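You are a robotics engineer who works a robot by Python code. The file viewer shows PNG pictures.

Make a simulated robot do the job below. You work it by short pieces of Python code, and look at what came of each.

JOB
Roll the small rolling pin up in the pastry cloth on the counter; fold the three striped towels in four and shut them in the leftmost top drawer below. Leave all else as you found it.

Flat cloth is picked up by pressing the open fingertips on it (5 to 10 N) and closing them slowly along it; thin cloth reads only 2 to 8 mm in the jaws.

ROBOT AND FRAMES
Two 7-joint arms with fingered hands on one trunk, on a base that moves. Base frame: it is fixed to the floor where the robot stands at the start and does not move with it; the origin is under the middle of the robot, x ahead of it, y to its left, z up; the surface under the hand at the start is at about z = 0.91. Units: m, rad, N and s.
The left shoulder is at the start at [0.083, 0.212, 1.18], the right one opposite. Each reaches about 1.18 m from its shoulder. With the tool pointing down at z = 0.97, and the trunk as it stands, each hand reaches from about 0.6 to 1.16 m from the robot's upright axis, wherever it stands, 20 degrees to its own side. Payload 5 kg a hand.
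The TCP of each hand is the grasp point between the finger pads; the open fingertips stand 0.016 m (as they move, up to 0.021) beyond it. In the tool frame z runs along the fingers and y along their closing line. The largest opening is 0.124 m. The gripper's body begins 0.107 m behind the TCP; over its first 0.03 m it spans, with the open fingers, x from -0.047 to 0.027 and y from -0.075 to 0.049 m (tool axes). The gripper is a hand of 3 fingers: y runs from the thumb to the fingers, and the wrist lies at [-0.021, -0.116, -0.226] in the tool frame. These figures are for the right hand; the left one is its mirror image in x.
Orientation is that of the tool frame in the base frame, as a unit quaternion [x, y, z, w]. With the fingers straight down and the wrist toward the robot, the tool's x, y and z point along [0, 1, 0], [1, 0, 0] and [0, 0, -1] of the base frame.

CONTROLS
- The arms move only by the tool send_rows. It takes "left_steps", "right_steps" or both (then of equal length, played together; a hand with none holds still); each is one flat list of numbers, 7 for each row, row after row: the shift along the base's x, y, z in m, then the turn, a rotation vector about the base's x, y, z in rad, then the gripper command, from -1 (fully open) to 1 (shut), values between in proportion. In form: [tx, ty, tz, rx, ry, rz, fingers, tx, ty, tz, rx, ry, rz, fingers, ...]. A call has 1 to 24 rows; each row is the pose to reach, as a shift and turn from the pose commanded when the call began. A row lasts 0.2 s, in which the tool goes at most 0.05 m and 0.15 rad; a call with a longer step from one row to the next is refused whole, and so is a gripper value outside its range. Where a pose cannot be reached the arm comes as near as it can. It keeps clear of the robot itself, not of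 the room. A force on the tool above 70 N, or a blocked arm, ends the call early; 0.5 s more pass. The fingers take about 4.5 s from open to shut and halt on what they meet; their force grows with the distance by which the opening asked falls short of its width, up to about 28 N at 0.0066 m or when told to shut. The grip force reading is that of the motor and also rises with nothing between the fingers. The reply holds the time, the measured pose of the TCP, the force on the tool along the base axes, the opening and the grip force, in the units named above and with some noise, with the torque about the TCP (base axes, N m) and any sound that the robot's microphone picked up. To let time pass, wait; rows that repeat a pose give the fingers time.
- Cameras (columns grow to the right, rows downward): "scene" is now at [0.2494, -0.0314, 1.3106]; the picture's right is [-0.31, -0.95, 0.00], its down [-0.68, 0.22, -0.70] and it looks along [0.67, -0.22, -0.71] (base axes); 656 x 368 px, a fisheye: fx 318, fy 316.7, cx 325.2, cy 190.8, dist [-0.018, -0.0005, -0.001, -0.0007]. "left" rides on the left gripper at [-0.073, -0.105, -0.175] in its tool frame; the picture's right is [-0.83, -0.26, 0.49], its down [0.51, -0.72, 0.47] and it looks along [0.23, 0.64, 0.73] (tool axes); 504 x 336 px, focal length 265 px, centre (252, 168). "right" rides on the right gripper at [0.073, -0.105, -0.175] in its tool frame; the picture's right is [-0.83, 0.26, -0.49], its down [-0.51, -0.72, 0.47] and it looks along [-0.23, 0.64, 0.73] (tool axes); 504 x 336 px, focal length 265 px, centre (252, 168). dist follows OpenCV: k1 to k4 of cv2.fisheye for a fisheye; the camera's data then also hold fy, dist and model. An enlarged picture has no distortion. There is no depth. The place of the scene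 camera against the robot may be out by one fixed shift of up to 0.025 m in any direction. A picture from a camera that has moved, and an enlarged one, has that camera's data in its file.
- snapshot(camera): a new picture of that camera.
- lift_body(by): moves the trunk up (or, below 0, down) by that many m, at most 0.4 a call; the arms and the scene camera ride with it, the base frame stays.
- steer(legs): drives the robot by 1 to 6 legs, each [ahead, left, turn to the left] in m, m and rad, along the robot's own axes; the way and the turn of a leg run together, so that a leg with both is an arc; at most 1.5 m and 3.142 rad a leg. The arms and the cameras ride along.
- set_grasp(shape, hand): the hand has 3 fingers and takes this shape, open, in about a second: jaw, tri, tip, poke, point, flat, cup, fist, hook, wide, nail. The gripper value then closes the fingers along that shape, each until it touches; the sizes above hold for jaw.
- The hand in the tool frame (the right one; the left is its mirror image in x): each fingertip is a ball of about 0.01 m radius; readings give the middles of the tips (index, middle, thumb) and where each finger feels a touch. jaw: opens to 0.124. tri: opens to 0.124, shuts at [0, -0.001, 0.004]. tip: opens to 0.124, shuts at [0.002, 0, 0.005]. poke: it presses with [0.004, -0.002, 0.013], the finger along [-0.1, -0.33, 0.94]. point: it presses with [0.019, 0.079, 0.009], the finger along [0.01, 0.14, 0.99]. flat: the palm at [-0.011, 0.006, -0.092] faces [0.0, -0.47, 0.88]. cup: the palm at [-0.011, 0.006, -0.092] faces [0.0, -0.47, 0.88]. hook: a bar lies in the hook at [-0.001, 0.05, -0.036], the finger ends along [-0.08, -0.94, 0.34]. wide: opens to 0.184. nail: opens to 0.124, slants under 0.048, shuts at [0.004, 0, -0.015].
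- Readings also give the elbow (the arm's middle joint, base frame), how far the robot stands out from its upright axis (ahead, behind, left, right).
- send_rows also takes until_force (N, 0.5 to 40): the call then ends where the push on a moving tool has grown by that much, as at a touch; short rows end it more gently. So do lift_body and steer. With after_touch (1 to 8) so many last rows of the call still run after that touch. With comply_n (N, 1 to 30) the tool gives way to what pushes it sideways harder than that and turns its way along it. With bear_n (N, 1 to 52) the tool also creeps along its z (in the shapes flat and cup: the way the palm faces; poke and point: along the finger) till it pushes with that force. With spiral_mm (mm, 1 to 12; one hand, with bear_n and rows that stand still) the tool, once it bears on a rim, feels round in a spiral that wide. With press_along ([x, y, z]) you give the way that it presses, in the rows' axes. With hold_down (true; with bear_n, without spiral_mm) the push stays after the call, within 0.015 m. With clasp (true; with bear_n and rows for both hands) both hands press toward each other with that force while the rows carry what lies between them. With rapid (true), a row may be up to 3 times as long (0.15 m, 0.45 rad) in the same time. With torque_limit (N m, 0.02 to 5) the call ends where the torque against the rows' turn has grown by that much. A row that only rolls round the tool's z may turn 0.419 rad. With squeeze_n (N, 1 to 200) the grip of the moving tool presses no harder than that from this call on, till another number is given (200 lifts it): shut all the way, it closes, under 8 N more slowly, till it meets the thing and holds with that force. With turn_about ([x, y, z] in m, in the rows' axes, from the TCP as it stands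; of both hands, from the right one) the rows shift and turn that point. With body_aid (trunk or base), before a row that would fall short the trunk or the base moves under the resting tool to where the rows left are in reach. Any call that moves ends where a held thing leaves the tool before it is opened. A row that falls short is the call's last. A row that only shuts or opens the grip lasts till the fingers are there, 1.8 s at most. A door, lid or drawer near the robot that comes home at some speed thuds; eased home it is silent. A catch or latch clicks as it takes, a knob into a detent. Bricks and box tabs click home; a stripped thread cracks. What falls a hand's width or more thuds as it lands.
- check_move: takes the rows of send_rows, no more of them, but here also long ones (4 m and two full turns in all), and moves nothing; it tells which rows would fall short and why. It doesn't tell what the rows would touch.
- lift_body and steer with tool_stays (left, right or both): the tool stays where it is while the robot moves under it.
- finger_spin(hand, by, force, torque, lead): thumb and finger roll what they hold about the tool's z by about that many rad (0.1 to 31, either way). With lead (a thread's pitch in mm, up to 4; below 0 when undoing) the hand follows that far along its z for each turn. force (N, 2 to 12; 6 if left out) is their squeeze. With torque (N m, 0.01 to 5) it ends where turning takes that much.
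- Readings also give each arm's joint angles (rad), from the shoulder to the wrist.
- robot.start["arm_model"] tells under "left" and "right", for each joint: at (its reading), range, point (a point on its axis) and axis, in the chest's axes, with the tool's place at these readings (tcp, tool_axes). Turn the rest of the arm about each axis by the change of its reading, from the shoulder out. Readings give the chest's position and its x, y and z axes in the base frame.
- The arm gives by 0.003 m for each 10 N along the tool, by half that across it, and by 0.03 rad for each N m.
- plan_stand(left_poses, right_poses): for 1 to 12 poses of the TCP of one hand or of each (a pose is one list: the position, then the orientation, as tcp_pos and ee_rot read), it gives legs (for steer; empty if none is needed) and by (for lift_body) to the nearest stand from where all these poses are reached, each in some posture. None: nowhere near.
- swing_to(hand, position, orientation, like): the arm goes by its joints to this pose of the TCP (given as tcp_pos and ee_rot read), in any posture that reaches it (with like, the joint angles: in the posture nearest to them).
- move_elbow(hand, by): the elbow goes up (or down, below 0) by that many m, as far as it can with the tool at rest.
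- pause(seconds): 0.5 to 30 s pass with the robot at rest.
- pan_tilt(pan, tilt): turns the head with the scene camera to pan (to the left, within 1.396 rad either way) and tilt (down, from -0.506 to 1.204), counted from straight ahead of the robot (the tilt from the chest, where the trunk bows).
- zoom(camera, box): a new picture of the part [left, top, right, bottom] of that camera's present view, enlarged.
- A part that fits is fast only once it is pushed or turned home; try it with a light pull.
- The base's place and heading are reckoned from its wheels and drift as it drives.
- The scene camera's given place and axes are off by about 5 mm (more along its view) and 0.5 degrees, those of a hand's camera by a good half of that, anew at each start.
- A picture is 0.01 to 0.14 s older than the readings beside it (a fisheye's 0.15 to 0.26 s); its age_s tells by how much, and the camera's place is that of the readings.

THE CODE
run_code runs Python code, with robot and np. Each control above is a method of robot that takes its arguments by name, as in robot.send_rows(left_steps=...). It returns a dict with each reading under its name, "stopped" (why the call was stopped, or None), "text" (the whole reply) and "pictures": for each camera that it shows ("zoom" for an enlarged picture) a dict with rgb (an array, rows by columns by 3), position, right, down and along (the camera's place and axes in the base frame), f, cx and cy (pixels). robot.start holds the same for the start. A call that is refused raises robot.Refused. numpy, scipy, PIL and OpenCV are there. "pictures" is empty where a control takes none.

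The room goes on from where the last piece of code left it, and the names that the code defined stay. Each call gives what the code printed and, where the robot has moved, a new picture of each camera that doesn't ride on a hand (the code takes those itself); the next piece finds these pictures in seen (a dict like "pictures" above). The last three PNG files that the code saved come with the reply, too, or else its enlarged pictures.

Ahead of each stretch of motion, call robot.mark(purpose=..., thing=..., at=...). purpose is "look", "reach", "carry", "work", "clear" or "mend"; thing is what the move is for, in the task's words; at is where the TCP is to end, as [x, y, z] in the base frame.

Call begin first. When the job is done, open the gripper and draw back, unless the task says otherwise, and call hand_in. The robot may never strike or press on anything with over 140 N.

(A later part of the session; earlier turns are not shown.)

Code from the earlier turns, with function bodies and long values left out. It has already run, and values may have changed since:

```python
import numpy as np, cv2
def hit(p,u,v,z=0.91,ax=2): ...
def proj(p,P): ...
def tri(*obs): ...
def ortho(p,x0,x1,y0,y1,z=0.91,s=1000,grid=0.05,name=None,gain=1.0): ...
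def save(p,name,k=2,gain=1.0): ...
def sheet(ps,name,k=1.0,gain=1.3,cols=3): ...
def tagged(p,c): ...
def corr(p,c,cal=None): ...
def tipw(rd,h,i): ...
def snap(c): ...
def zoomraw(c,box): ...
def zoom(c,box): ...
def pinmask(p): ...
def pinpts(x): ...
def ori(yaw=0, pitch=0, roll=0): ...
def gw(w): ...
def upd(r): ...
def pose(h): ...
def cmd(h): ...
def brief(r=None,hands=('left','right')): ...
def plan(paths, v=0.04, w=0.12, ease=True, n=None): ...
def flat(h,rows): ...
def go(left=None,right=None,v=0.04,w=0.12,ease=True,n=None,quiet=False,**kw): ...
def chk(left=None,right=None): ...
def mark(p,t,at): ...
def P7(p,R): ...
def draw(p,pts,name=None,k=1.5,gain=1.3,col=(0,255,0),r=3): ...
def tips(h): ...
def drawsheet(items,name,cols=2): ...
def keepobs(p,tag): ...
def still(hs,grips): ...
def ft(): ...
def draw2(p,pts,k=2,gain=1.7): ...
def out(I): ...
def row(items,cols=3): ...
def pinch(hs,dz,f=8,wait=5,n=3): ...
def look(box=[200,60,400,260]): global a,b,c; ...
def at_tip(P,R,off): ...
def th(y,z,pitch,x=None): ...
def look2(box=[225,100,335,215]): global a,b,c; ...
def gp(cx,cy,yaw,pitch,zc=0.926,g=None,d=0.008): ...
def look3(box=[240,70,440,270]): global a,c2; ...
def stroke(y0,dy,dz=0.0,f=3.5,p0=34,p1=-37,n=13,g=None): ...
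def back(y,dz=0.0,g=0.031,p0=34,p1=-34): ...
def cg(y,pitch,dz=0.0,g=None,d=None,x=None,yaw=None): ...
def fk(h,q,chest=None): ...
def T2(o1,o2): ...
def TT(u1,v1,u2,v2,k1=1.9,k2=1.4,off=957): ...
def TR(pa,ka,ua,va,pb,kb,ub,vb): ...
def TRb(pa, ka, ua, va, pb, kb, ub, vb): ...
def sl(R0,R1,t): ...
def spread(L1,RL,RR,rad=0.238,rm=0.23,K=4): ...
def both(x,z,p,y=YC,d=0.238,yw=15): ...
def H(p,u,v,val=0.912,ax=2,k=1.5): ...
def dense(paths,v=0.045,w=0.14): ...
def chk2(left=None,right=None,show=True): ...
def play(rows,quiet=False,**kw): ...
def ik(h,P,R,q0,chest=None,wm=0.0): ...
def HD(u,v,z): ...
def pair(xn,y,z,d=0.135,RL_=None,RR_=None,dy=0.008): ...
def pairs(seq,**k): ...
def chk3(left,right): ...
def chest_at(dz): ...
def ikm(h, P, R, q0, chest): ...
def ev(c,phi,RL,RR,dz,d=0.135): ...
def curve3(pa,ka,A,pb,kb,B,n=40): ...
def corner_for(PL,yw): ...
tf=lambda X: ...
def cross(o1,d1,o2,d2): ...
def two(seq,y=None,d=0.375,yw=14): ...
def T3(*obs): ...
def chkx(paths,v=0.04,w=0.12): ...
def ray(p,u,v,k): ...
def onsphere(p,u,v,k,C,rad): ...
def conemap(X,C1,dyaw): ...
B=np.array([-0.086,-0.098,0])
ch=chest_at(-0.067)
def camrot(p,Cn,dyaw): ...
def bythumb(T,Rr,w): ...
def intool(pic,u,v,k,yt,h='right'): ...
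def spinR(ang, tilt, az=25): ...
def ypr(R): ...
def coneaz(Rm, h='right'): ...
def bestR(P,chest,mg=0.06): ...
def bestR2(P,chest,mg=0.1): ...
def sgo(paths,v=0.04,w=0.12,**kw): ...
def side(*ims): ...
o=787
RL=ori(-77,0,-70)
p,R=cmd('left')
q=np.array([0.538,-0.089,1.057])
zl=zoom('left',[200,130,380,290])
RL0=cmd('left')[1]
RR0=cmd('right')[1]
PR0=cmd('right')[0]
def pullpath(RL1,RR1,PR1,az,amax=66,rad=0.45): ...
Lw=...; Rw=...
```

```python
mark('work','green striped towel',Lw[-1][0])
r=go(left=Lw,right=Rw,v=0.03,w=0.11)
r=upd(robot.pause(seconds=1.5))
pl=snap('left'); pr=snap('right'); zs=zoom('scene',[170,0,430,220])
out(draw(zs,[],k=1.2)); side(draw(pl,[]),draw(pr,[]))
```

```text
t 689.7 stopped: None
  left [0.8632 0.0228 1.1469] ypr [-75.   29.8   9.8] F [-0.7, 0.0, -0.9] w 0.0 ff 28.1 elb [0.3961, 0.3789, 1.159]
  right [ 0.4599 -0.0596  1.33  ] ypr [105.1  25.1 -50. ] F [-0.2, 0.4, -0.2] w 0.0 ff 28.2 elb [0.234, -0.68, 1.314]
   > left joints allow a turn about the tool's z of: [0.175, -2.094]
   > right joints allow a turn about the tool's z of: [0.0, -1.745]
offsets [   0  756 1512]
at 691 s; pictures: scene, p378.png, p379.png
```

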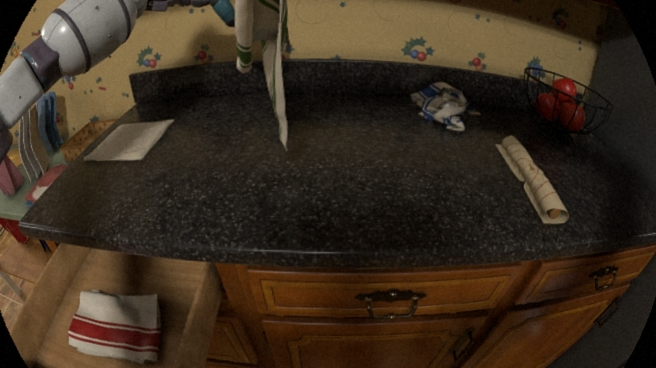

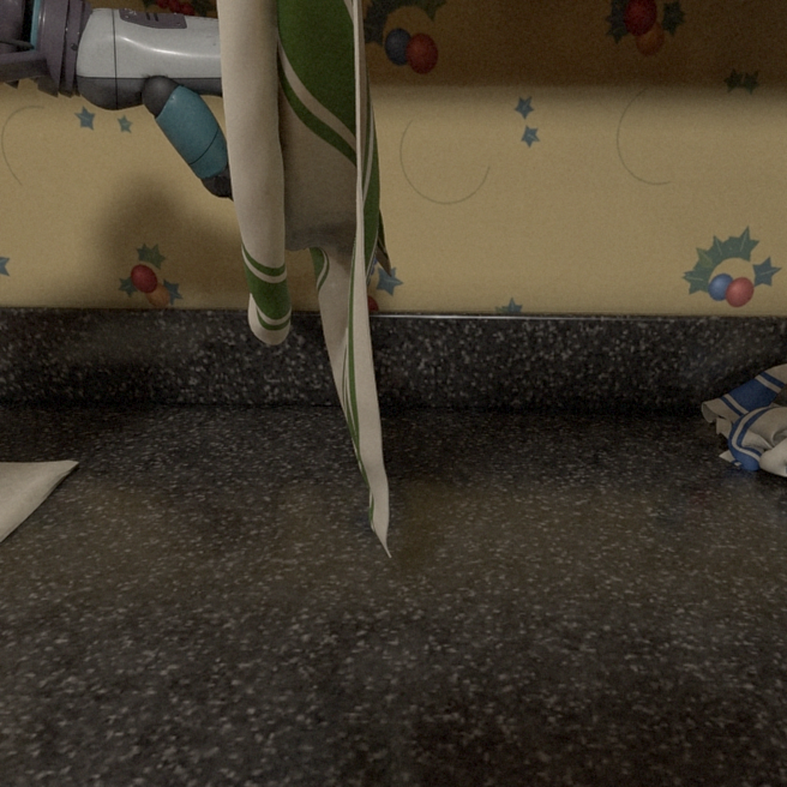

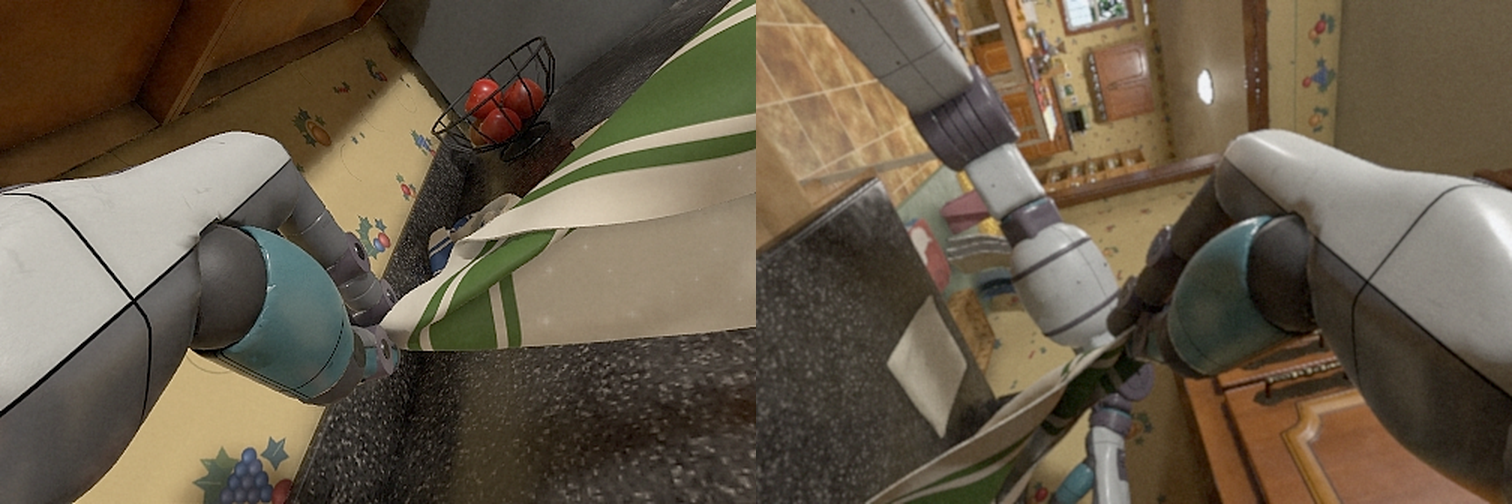

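```python
RL0=cmd('left')[1]; RR0=cmd('right')[1]
RL1=ori(-55,5,-52); RR1=ori(104,38,-22)
Rw=[((0.475,-0.05,1.375),sl(RR0,RR1,0.33),None),((0.50,-0.045,1.43),sl(RR0,RR1,0.66),None),((0.52,-0.045,1.47),RR1,None)]
Lw=[((0.80,-0.03,1.075),sl(RL0,RL1,0.33),None),((0.70,-0.085,1.035),sl(RL0,RL1,0.66),None),((0.575,-0.11,1.028),RL1,None)]
print([round(float(np.linalg.norm(np.array(a[0])-b[0])),3) for a,b in zip(Lw,Rw)])
if chkx(dict(left=Lw,right=Rw),v=0.025,w=0.1):
    mark('work','green striped towel',Lw[-1][0])
    r=go(left=Lw,right=Rw,v=0.025,w=0.1)
    r=upd(robot.pause(seconds=1.0))
    pl=snap('left'); pr=snap('right'); zs=zoom('scene',[170,0,430,220])
    out(draw(zs,[],k=1.2)); side(draw(pl,[]),draw(pr,[]))
```

```text
[0.443, 0.445, 0.45]
17 OK
t 695.2 stopped: None
  left [ 0.5756 -0.1088  1.028 ] ypr [-54.9   4.9 -52. ] F [-0.5, -0.4, -0.8] w 0.0 ff 27.6 elb [0.359, 0.4301, 1.13]
  right [ 0.5193 -0.0453  1.4699] ypr [104.3  37.8 -22.4] F [-0.3, 0.2, -0.4] w 0.0 ff 28.4 elb [0.3379, -0.593, 1.309]
   > left joints allow a turn about the tool's z of: [0.873, -1.571]
   > right joints allow a turn about the tool's z of: [2.094, -0.524]
offsets [   0  756 1512]
at 697 s; pictures: scene, p380.png, p381.png
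```

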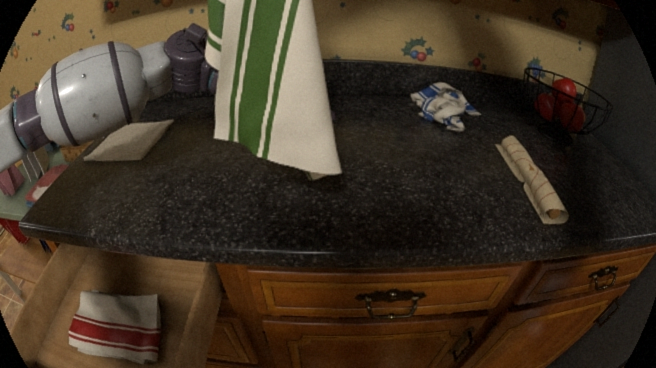

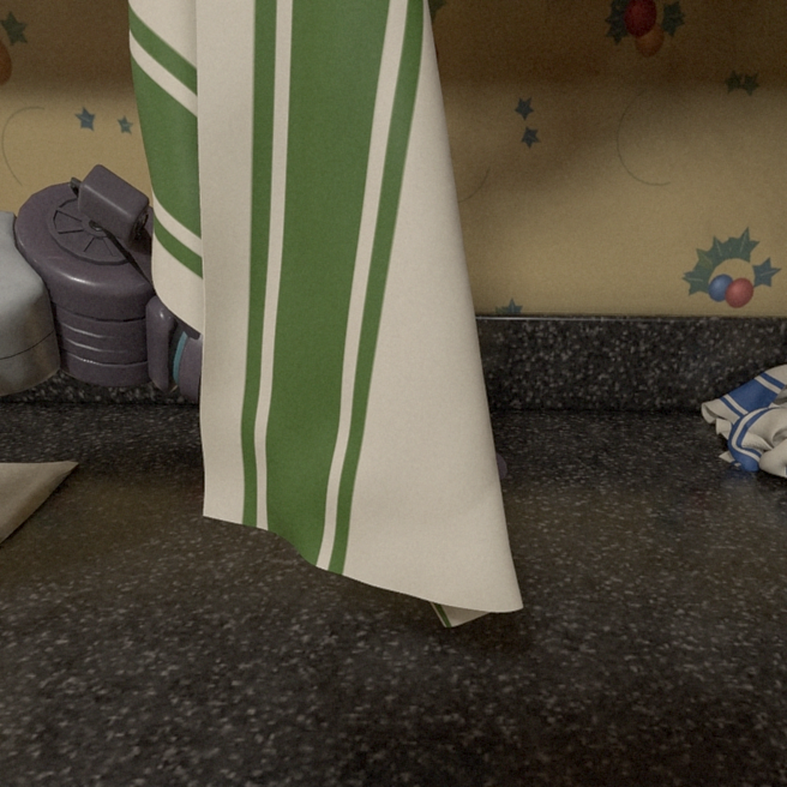

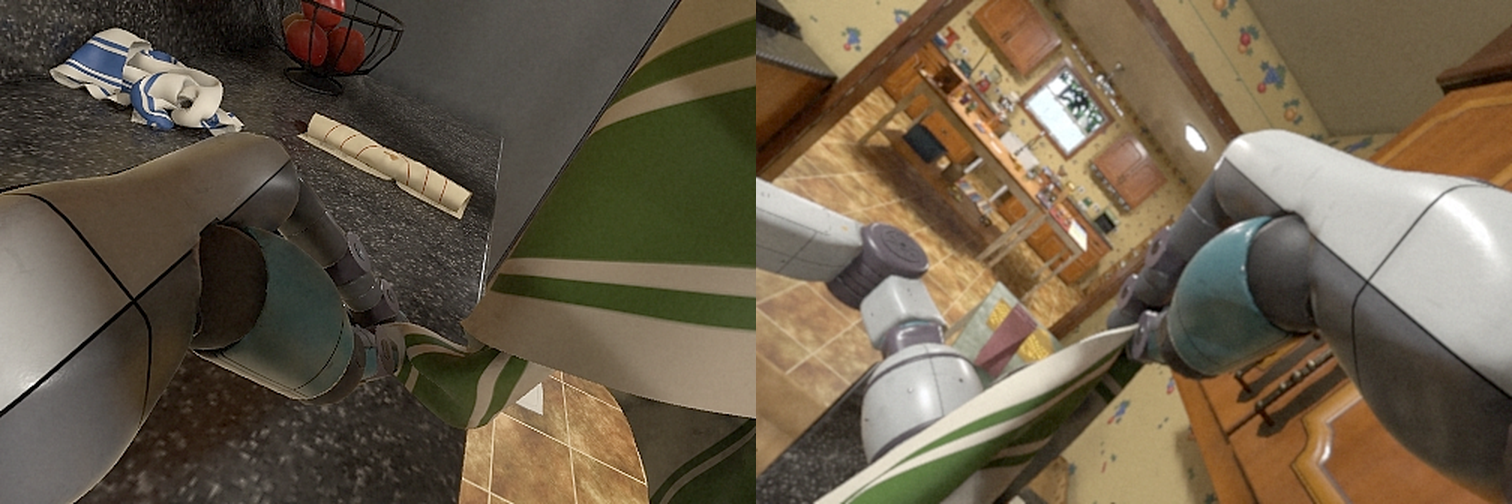

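```python
p,R=cmd('left')
Lw=[((0.615,-0.045,1.04),ori(-50,3,-62),None),((0.60,0.09,1.085),ori(-35,0,-72),gw(0.036))]
if chkx(dict(left=Lw),v=0.03,w=0.1):
    mark('clear','green striped towel',Lw[-1][0])
    r=play({'left':[(p,R,gw(0.04))]*2},quiet=True)
    r=go(left=Lw,v=0.03,w=0.1)
    r=upd(robot.pause(seconds=4))
    pl=snap('left'); zs=zoom('scene',[150,0,390,230])
    side(draw(zs,[],k=1.2),draw(pl,[],k=2))
```

```text
9 OK
t 704.0 stopped: None
  left [0.5995 0.0902 1.0851] ypr [-35.   -0.  -72.3] F [-0.6, -0.3, -0.8] w 0.0376 ff 0.0 elb [0.2341, 0.53, 1.1141]
   > left joints allow a turn about the tool's z of: [0.175, -2.443]
offsets [   0  787 1795]
at 708 s; pictures: scene, p382.png
```

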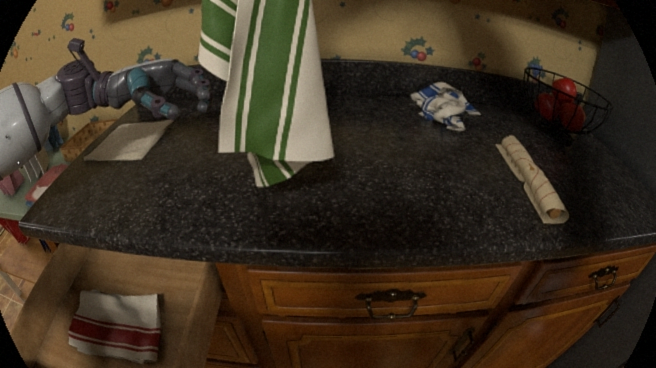

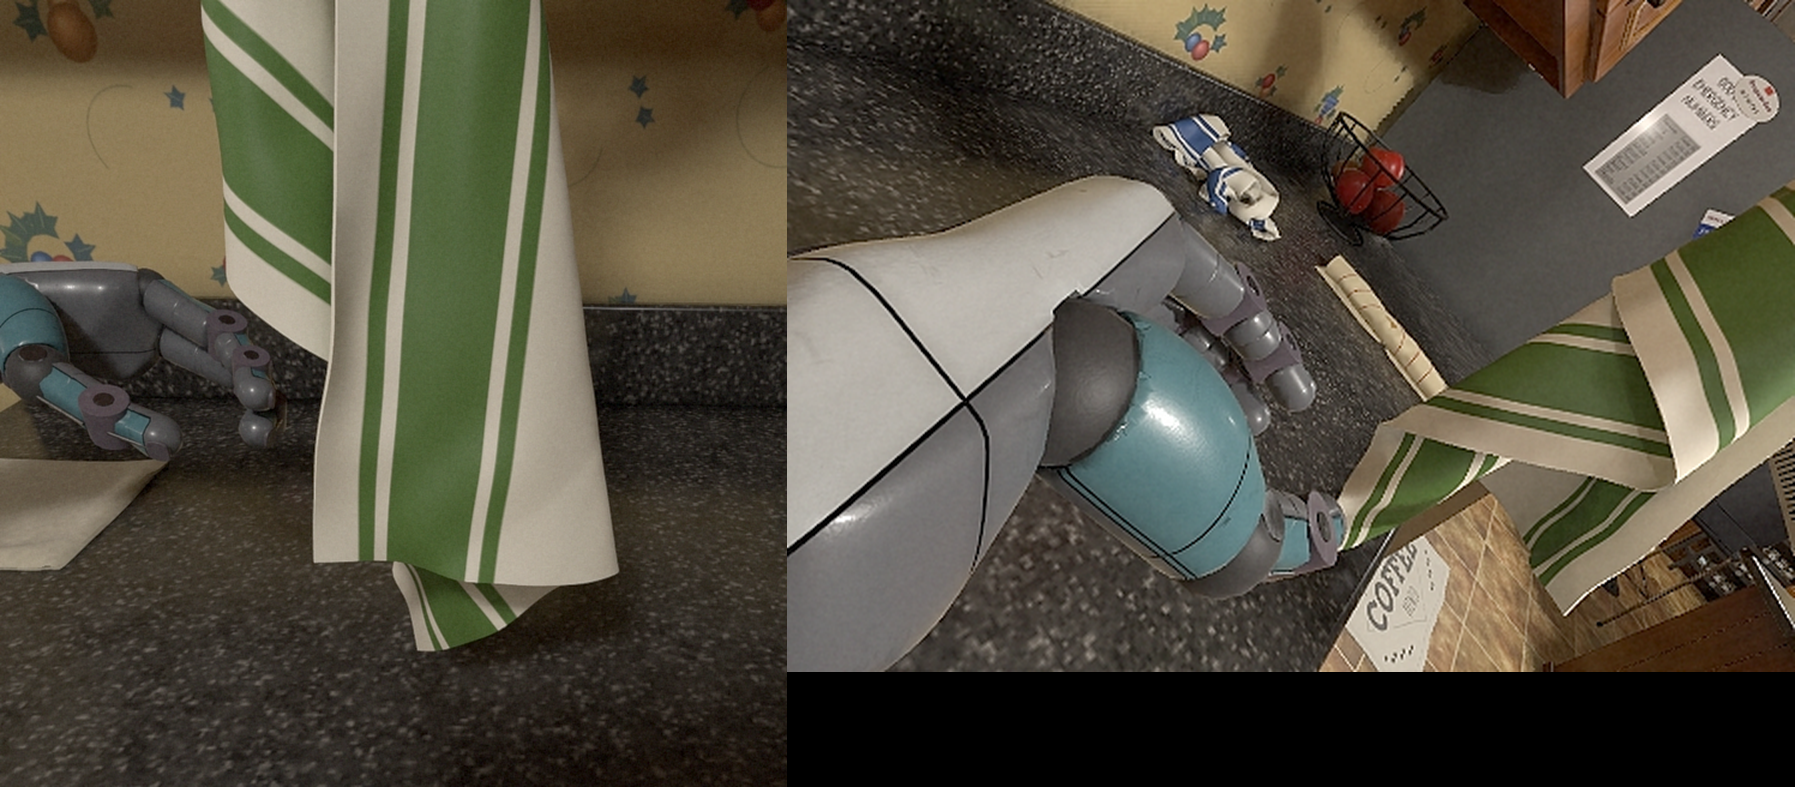

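```python
r=upd(robot.pause(seconds=4))
zs=zoom('scene',[190,80,290,180]); zl=zoom('left',[335,215,455,335])
side(draw(zs,[],k=1.2),draw(zl,[],k=2))
```

```text
offsets [   0  787 1795]
at 716 s; pictures: scene, p383.png
```

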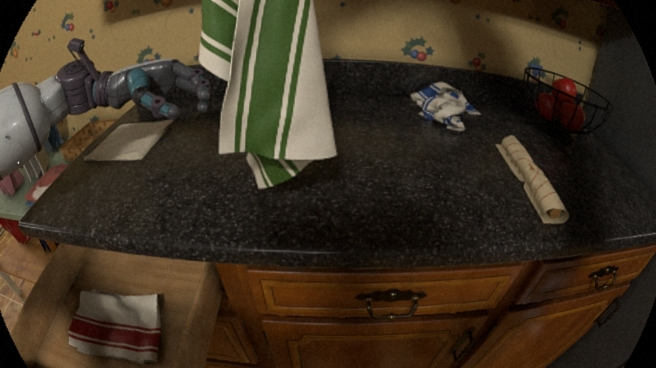

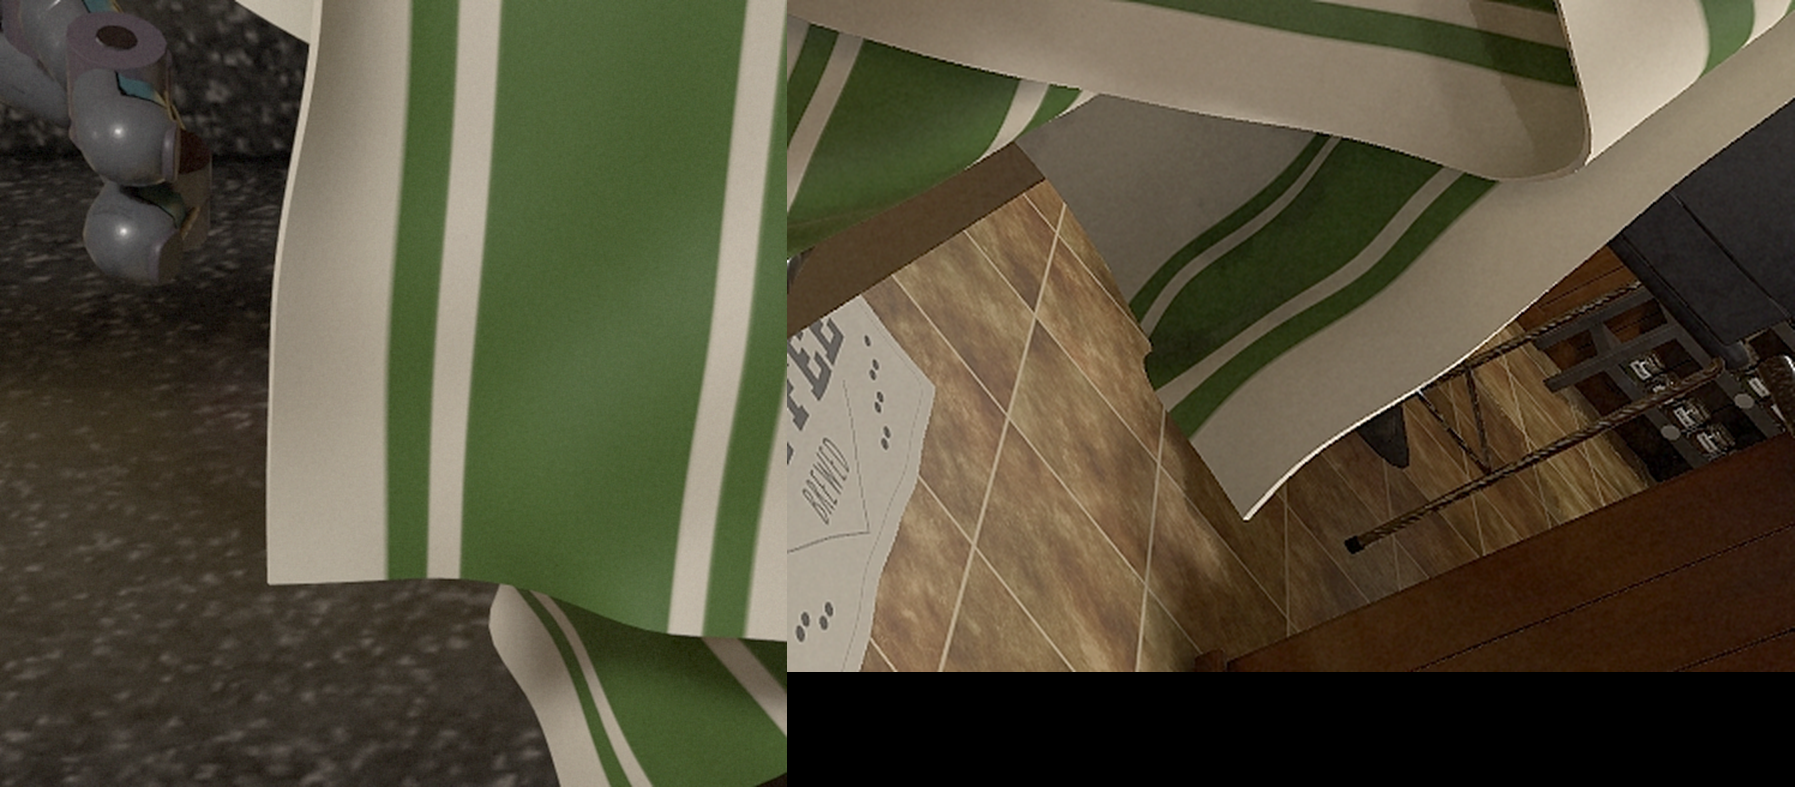

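```python
K3,res=TR(zs,1.2,267,583,zl,2,1245-o,519); print(K3,res,np.linalg.norm(K3-pose('right')[0]))
print('thin',TR(zs,1.2,388,578,zl,2,1190-o,441),'wide0',TR(zs,1.2,460,578,zl,2,1157-o,391),'wide1',TR(zs,1.2,668,634,zl,2,1146-o,338))
c=curve3(zl,2,[(1245-o,519),(1310-o,455),(1400-o,405),(1500-o,335),(1600-o,255)],zs,1.2,[(267,583),(267,450),(272,300),(290,180),(310,60),(320,0)])
```

```text
[ 0.4528 -0.0006  1.0863] [0.0001 0.0001] 0.3917698686729238
thin (array([ 0.4618, -0.0148,  1.0817]), array([0., 0.])) wide0 (array([ 0.4679, -0.024 ,  1.0787]), array([0.0006, 0.0006])) wide1 (array([ 0.4647, -0.0549,  1.0712]), array([0.0007, 0.0007]))
(458, 519) [ 0.4528 -0.0006  1.0863] [0.0001 0.0001]
(523, 455) [ 0.4569 -0.0028  1.1029] [0.0001 0.0001]
(613, 405) [ 0.4555 -0.0071  1.1196] [0.0002 0.0002]
(713, 335) [ 0.4561 -0.0128  1.1395] [0.0002 0.0002]
(813, 255) [ 0.4573 -0.0198  1.1596] [0.0004 0.0004]
at 716 s; pictures: none, as the robot has not moved
```

```python
PK=np.array([0.4615,-0.016,1.101])
for yaw,pit,roll in [(10,0,-77),(0,0,-77),(-5,0,-77),(-10,0,-75),(0,-12,-77)]:
    Rr=ori(yaw,pit,roll); q,e,m,j,el=ikm('left',PK-B,Rr,np.array(r['left_joint angles']),ch); print((yaw,pit,roll),'e%.3f m%.2f j%d'%(e,m,j),np.round(q,2),end=' ')
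    chkx(dict(left=[(PK-Rr.apply([0,0,0.06]),Rr,None),(PK,Rr,None)]),v=0.025,w=0.08)
```

```text
(10, 0, -77) e0.037 m0.00 j4 [0.36 2.24 0.11 2.51 2.21 0.47 1.12] 15 [('left', '11, 12, 13, 14, 15 ', 'joint 4 at its end (1 is at the shoulder); short by 0.007 m and 0.052 rad')]
(0, 0, -77) e0.004 m0.00 j4 [-0.81  1.71  1.5   2.51  0.96 -0.25  2.11] 12 OK
(-5, 0, -77) e0.000 m0.04 j4 [-0.81  1.71  1.49  2.47  1.39 -0.2   1.67] 11 OK
(-10, 0, -75) e0.000 m0.09 j4 [-0.65  1.74  1.35  2.42  1.96 -0.22  1.08] 10 OK
(0, -12, -77) e0.000 m0.01 j4 [-0.8   1.72  1.56  2.5   1.35 -0.38  1.96] 13 OK
at 717 s; pictures: scene
```

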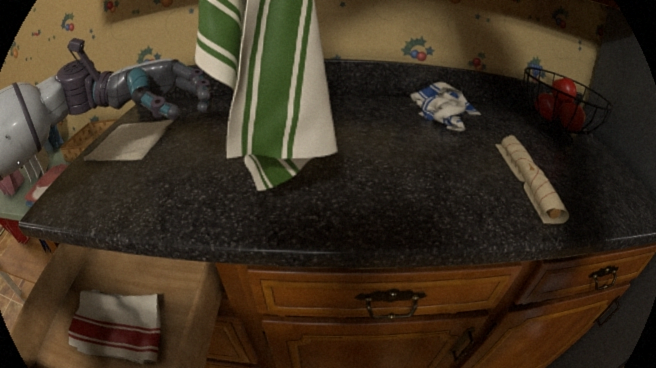

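```python
RL=ori(-8,0,-77); PL=np.array([0.472,0.04,1.108])
if chkx(dict(left=[(PL,RL,gw(0.036))]),v=0.025,w=0.07):
    mark('reach','green striped towel',PL)
    r=go(left=[(PL,RL,gw(0.036))],v=0.025,w=0.07)
    r=upd(robot.pause(seconds=2))
    zs=zoom('scene',[150,80,270,190]); zl=zoom('left',[220,150,400,300])
    side(draw(zs,tips('left'),k=1.2),draw(zl,tips('left'),k=2))
```

```text
8 OK
t 718.7 stopped: None
  left [0.4724 0.0399 1.1078] ypr [ -7.9   0.3 -77.4] F [-0.5, -0.1, -0.9] w 0.0374 ff 0.1 elb [0.0689, 0.5849, 1.1159]
   > left joints allow a turn about the tool's z of: [0.0, 0.0]
offsets [   0  787 1795]
at 721 s; pictures: scene, p384.png
```

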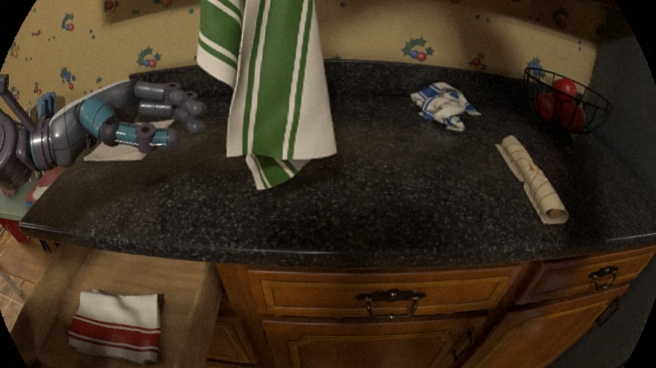

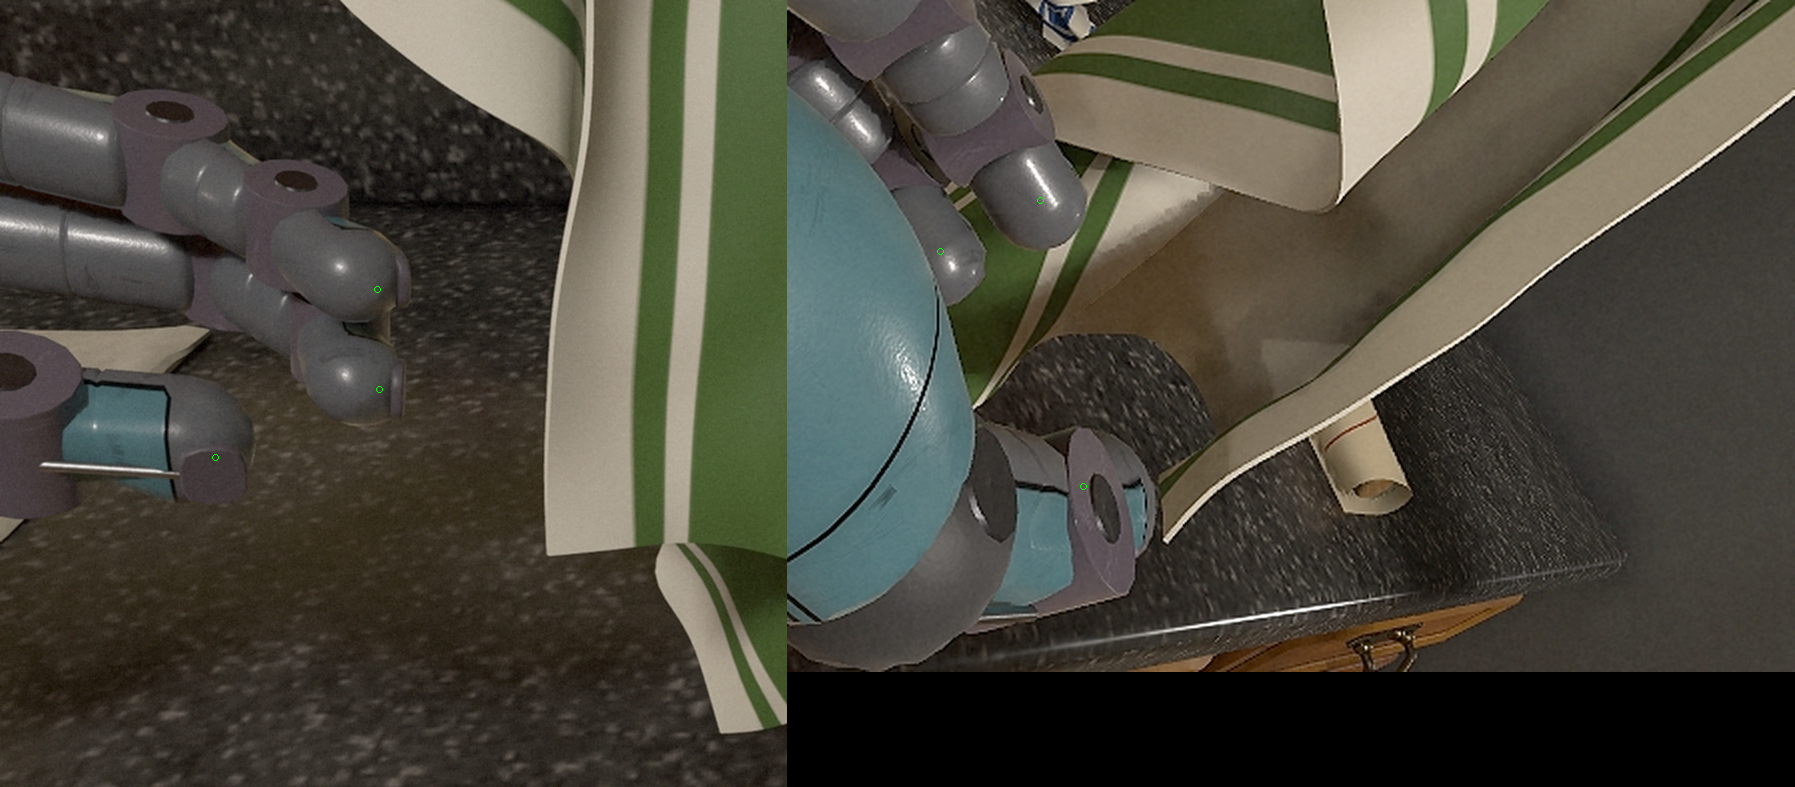

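```python
K3,res=TR(zs,1.2,547,555,zl,2,1166-o,541); print(K3,res)
print('thin',TR(zs,1.2,635,546,zl,2,1162-o,492),'thin in',TR(zs,1.2,665,544,zl,2,1160-o,478))
print(K3-pose('right')[0], r['left_joint angles'])
```

```text
[ 0.4426 -0.0122  1.0863] [0.0012 0.0012]
thin (array([ 0.4545, -0.0252,  1.0819]), array([0.0005, 0.0005])) thin in (array([ 0.4585, -0.0299,  1.0801]), array([0.0003, 0.0003]))
[-0.077   0.033  -0.3835] [-0.775, 1.642, 1.454, 2.347, 2.407, -0.297, 0.639]
at 721 s; pictures: none, as the robot has not moved
```

```python
Rw=[((0.55,-0.10,1.47),ori(68,38,-20),None)]; Lw=[((0.50,0.04,1.108),ori(-4,0,-77),None)]
if chkx(dict(left=Lw,right=Rw),v=0.012,w=0.045):
    mark('work','green striped towel',Rw[0][0])
    r=go(left=Lw,right=Rw,v=0.012,w=0.045)
    r=upd(robot.pause(seconds=6))
    zs=zoom('scene',[190,60,310,170]); zl=zoom('left',[220,150,400,300])
    side(draw(zs,tips('left'),k=1.2),draw(zl,tips('left'),k=2))
```

```text
16 OK
t 724.3 stopped: None
  left [0.4997 0.04   1.1082] ypr [ -4.3  -0.1 -77.2] F [-0.9, -0.2, -0.8] w 0.0374 ff 0.0 elb [0.085, 0.5821, 1.1221]
  right [ 0.5495 -0.0993  1.4703] ypr [ 68.   38.2 -20.3] F [-0.5, 0.4, -0.5] w 0.0 ff 28.1 elb [0.2121, -0.6404, 1.3909]
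   > left joints allow a turn about the tool's z of: [0.0, -2.618]
   > right joints allow a turn about the tool's z of: [1.571, -1.222]
offsets [   0  787 1795]
at 730 s; pictures: scene, p385.png
```

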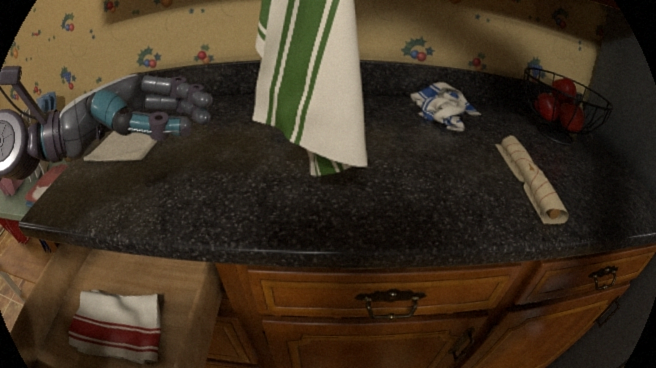

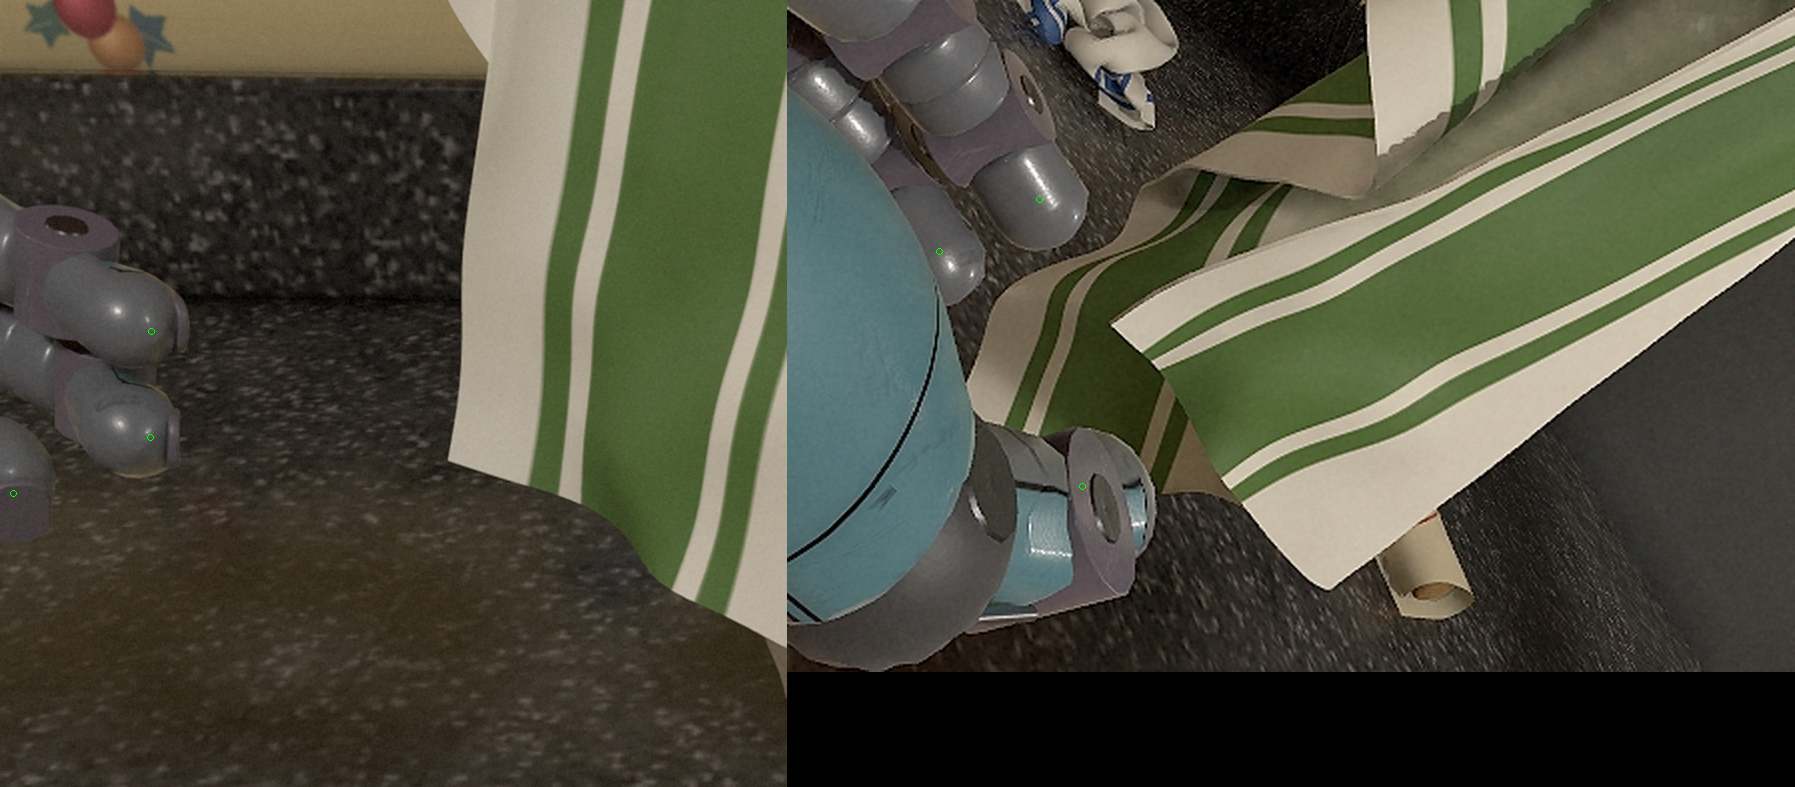

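```python
K3,res=TR(zs,1.2,448,460,zl,2,1111-o,324); print(K3,res)
print('thin',TR(zs,1.2,529,485,zl,2,1143-o,354),'wide0',TR(zs,1.2,582,503,zl,2,1162-o,371),'wide1',TR(zs,1.2,673,590,zl,2,1223-o,476))
c=curve3(zl,2,[(1111-o,324),(1160-o,287),(1230-o,257),(1330-o,224)],zs,1.2,[(448,460),(460,380),(462,250),(475,150),(487,65)])
zs2=zoom('scene',[190,60,310,170]); zl2=zoom('left',[220,150,400,300])
side(draw(zs2,[K3],k=1.2),draw(zl2,[K3],k=2))
```

```text
[ 0.5245 -0.0231  1.0881] [0.0006 0.0006]
thin (array([ 0.5214, -0.0394,  1.0841]), array([0.0008, 0.0008])) wide0 (array([ 0.5197, -0.0501,  1.0812]), array([0.0006, 0.0006])) wide1 (array([ 0.4961, -0.07  ,  1.0747]), array([0.0004, 0.0004]))
(324, 324) [ 0.5245 -0.0231  1.0881] [0.0006 0.0006]
(373, 287) [ 0.5264 -0.0265  1.1011] [0.0003 0.0003]
(443, 257) [ 0.524  -0.03    1.1187] [0.0004 0.0004]
(543, 224) [ 0.5194 -0.0352  1.1421] [0.0003 0.0003]
offsets [   0  787 1795]
at 730 s; pictures: p386.png
```

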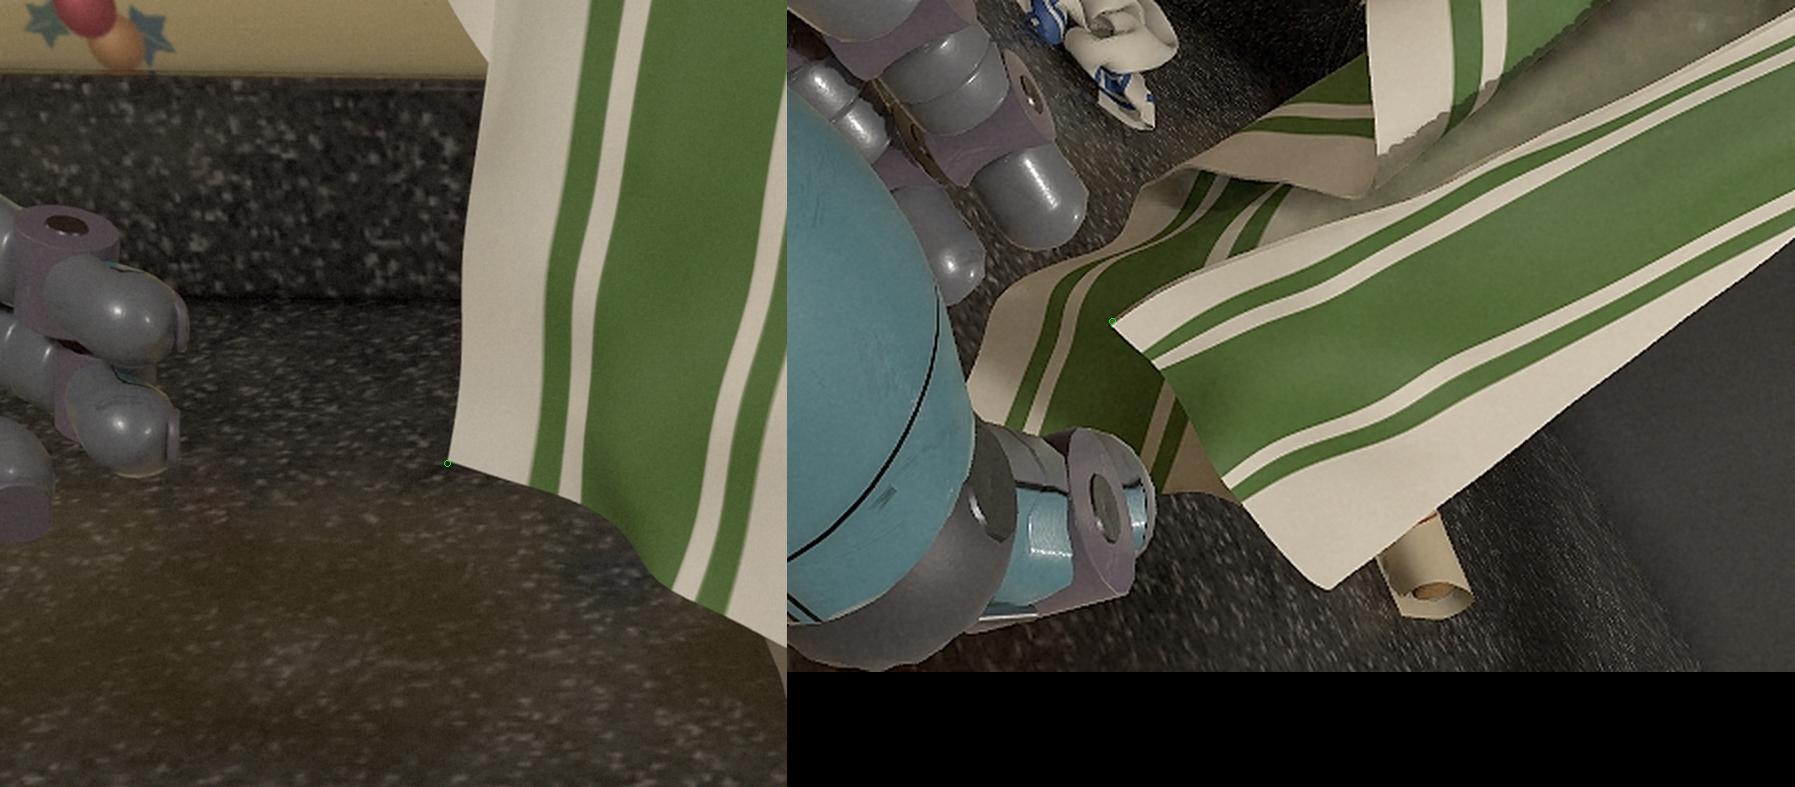

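```python
RL=ori(-10,0,-76); PK=np.array([0.5225,-0.0435,1.100])
Lw=[(PK-RL.apply([0,0,0.04]),RL,None),(PK,RL,None)]
if chkx(dict(left=Lw),v=0.014,w=0.05):
    mark('reach','green striped towel',PK)
    r=go(left=Lw,v=0.014,w=0.05)
    zs=zoom('scene',[200,60,320,170]); zl=zoom('left',[200,150,380,300])
    side(draw(zs,[PK]+tips('left'),k=1.2),draw(zl,[PK]+tips('left'),k=2))
```

```text
8 OK
t 732.4 stopped: None
  left [ 0.523  -0.0428  1.1003] ypr [ -9.6  -0.  -76.5] F [-0.7, 0.0, -0.6] w 0.0374 ff 0.0 elb [0.1817, 0.5529, 1.1501]
   > left joints allow a turn about the tool's z of: [0.175, -2.618]
offsets [   0  787 1795]
at 733 s; pictures: scene, p387.png
```

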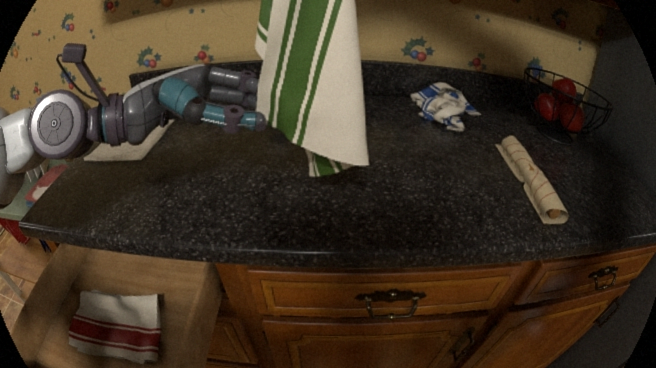

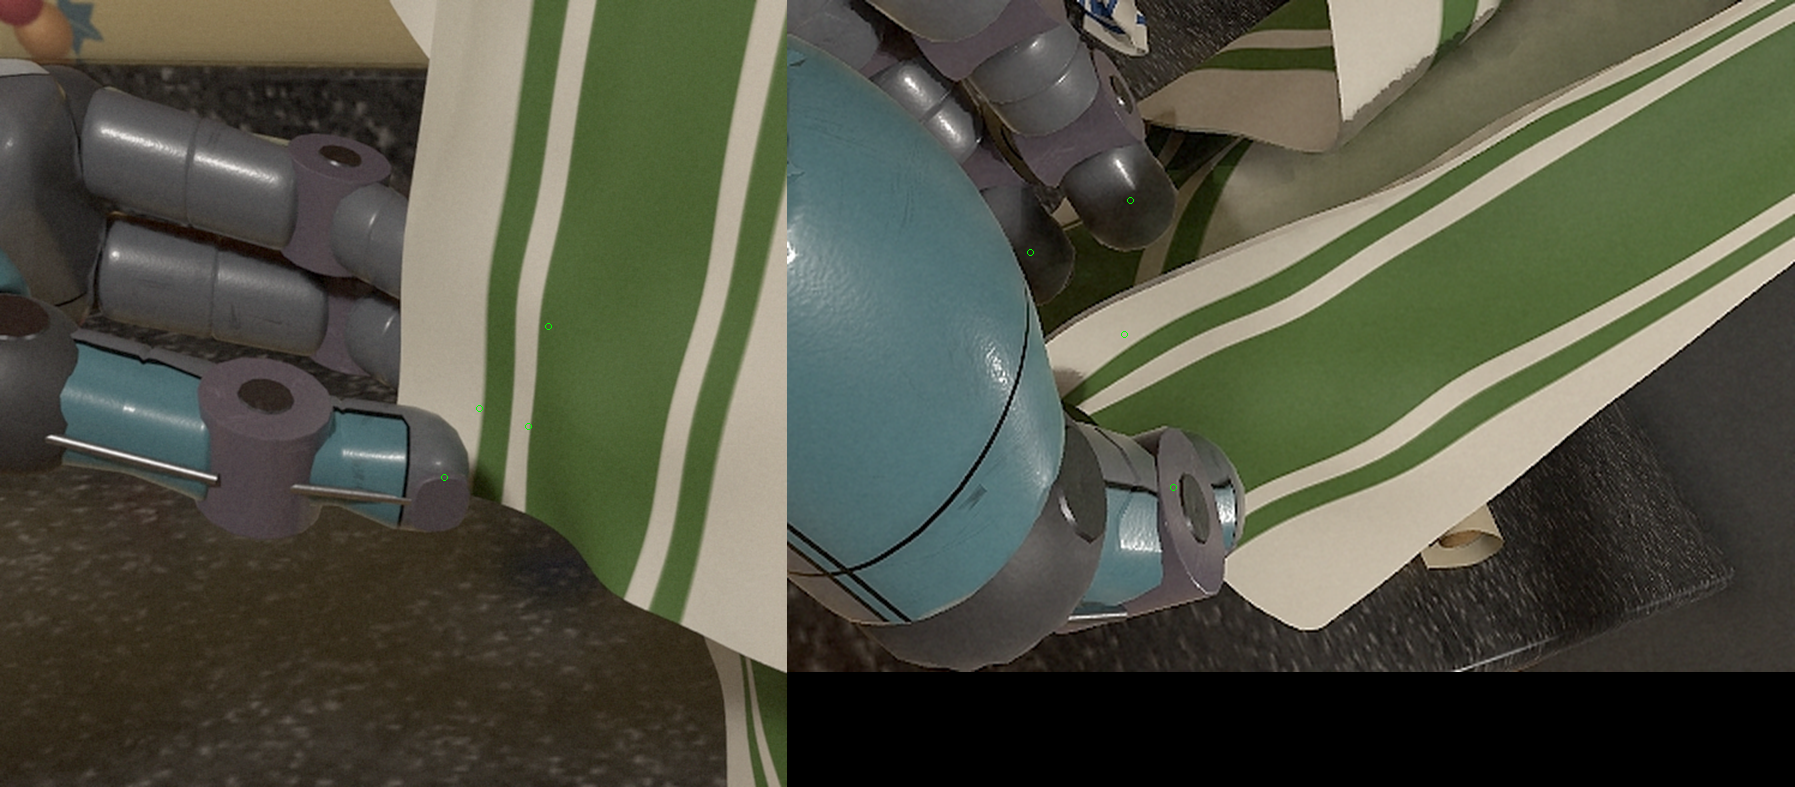

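```python
p,R=cmd('left')
r=play({'left':[(p,R,1.0)]*3})
def spreadR(R1,RL,RR,rad=0.372,rm=0.36,K=4):
    L0,RL0=cmd('left'); R0,RR0=cmd('right'); d0=L0-R0; th0=np.arctan2(d0[1],-d0[2]); l=[];rr=[]
    for k in range(1,K+1):
        t=k/K; Rp=R0+(np.array(R1)-R0)*t; th=th0+(np.pi/2-th0)*t; rd=rad if k==K else rm
        rr.append((Rp,sl(RR0,RR,t),None)); l.append((Rp+np.array([d0[0]*(1-t),rd*np.sin(th),-rd*np.cos(th)]),sl(RL0,RL,t),None))
    return l,rr
YC=0.03
l,rr=spreadR((0.505,YC-0.186,1.235),ori(-14,35),ori(14,35))
for a,b in zip(l,rr): print(np.round(a[0],3),np.round(b[0],3))
if r['left_finger_force']>20 and chkx(dict(left=l,right=rr),v=0.028,w=0.09):
    mark('carry','green striped towel',l[-1][0])
    r=go(left=l,right=rr,v=0.028,w=0.09)
    r=upd(robot.pause(seconds=1.5))
    ps=snap('scene'); pl=snap('left'); pr=snap('right')
    out(draw(ps,[],k=2)); side(draw(pl,[]),draw(pr,[]))
```

```text
t 736.0 stopped: None
  left [ 0.5231 -0.0427  1.1001] ypr [ -9.8  -0.  -76.5] F [-0.7, -0.1, -0.5] w 0.0 ff 28.0 elb [0.1817, 0.5529, 1.1501]
   > left joints allow a turn about the tool's z of: [0.175, -2.618]
[0.518 0.061 1.096] [ 0.539 -0.114  1.411]
[0.514 0.145 1.118] [ 0.528 -0.128  1.352]
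[0.509 0.196 1.169] [ 0.516 -0.142  1.294]
[0.505 0.216 1.235] [ 0.505 -0.156  1.235]
19 OK
t 740.5 stopped: None
  left [0.5052 0.2164 1.2347] ypr [-14.1  34.9  -0.3] F [-0.4, -0.3, -0.9] w 0.0 ff 28.4 elb [0.0389, 0.5872, 1.1419]
  right [ 0.5048 -0.1565  1.2356] ypr [14.  34.9 -0.4] F [-0.4, 0.4, -0.3] w 0.0 ff 27.8 elb [0.1639, -0.6512, 1.4081]
   > left joints allow a turn about the tool's z of: [3.665, -2.094]
   > right joints allow a turn about the tool's z of: [1.222, -3.142]
offsets [   0  756 1512]
at 742 s; pictures: scene, p388.png, p389.png
```

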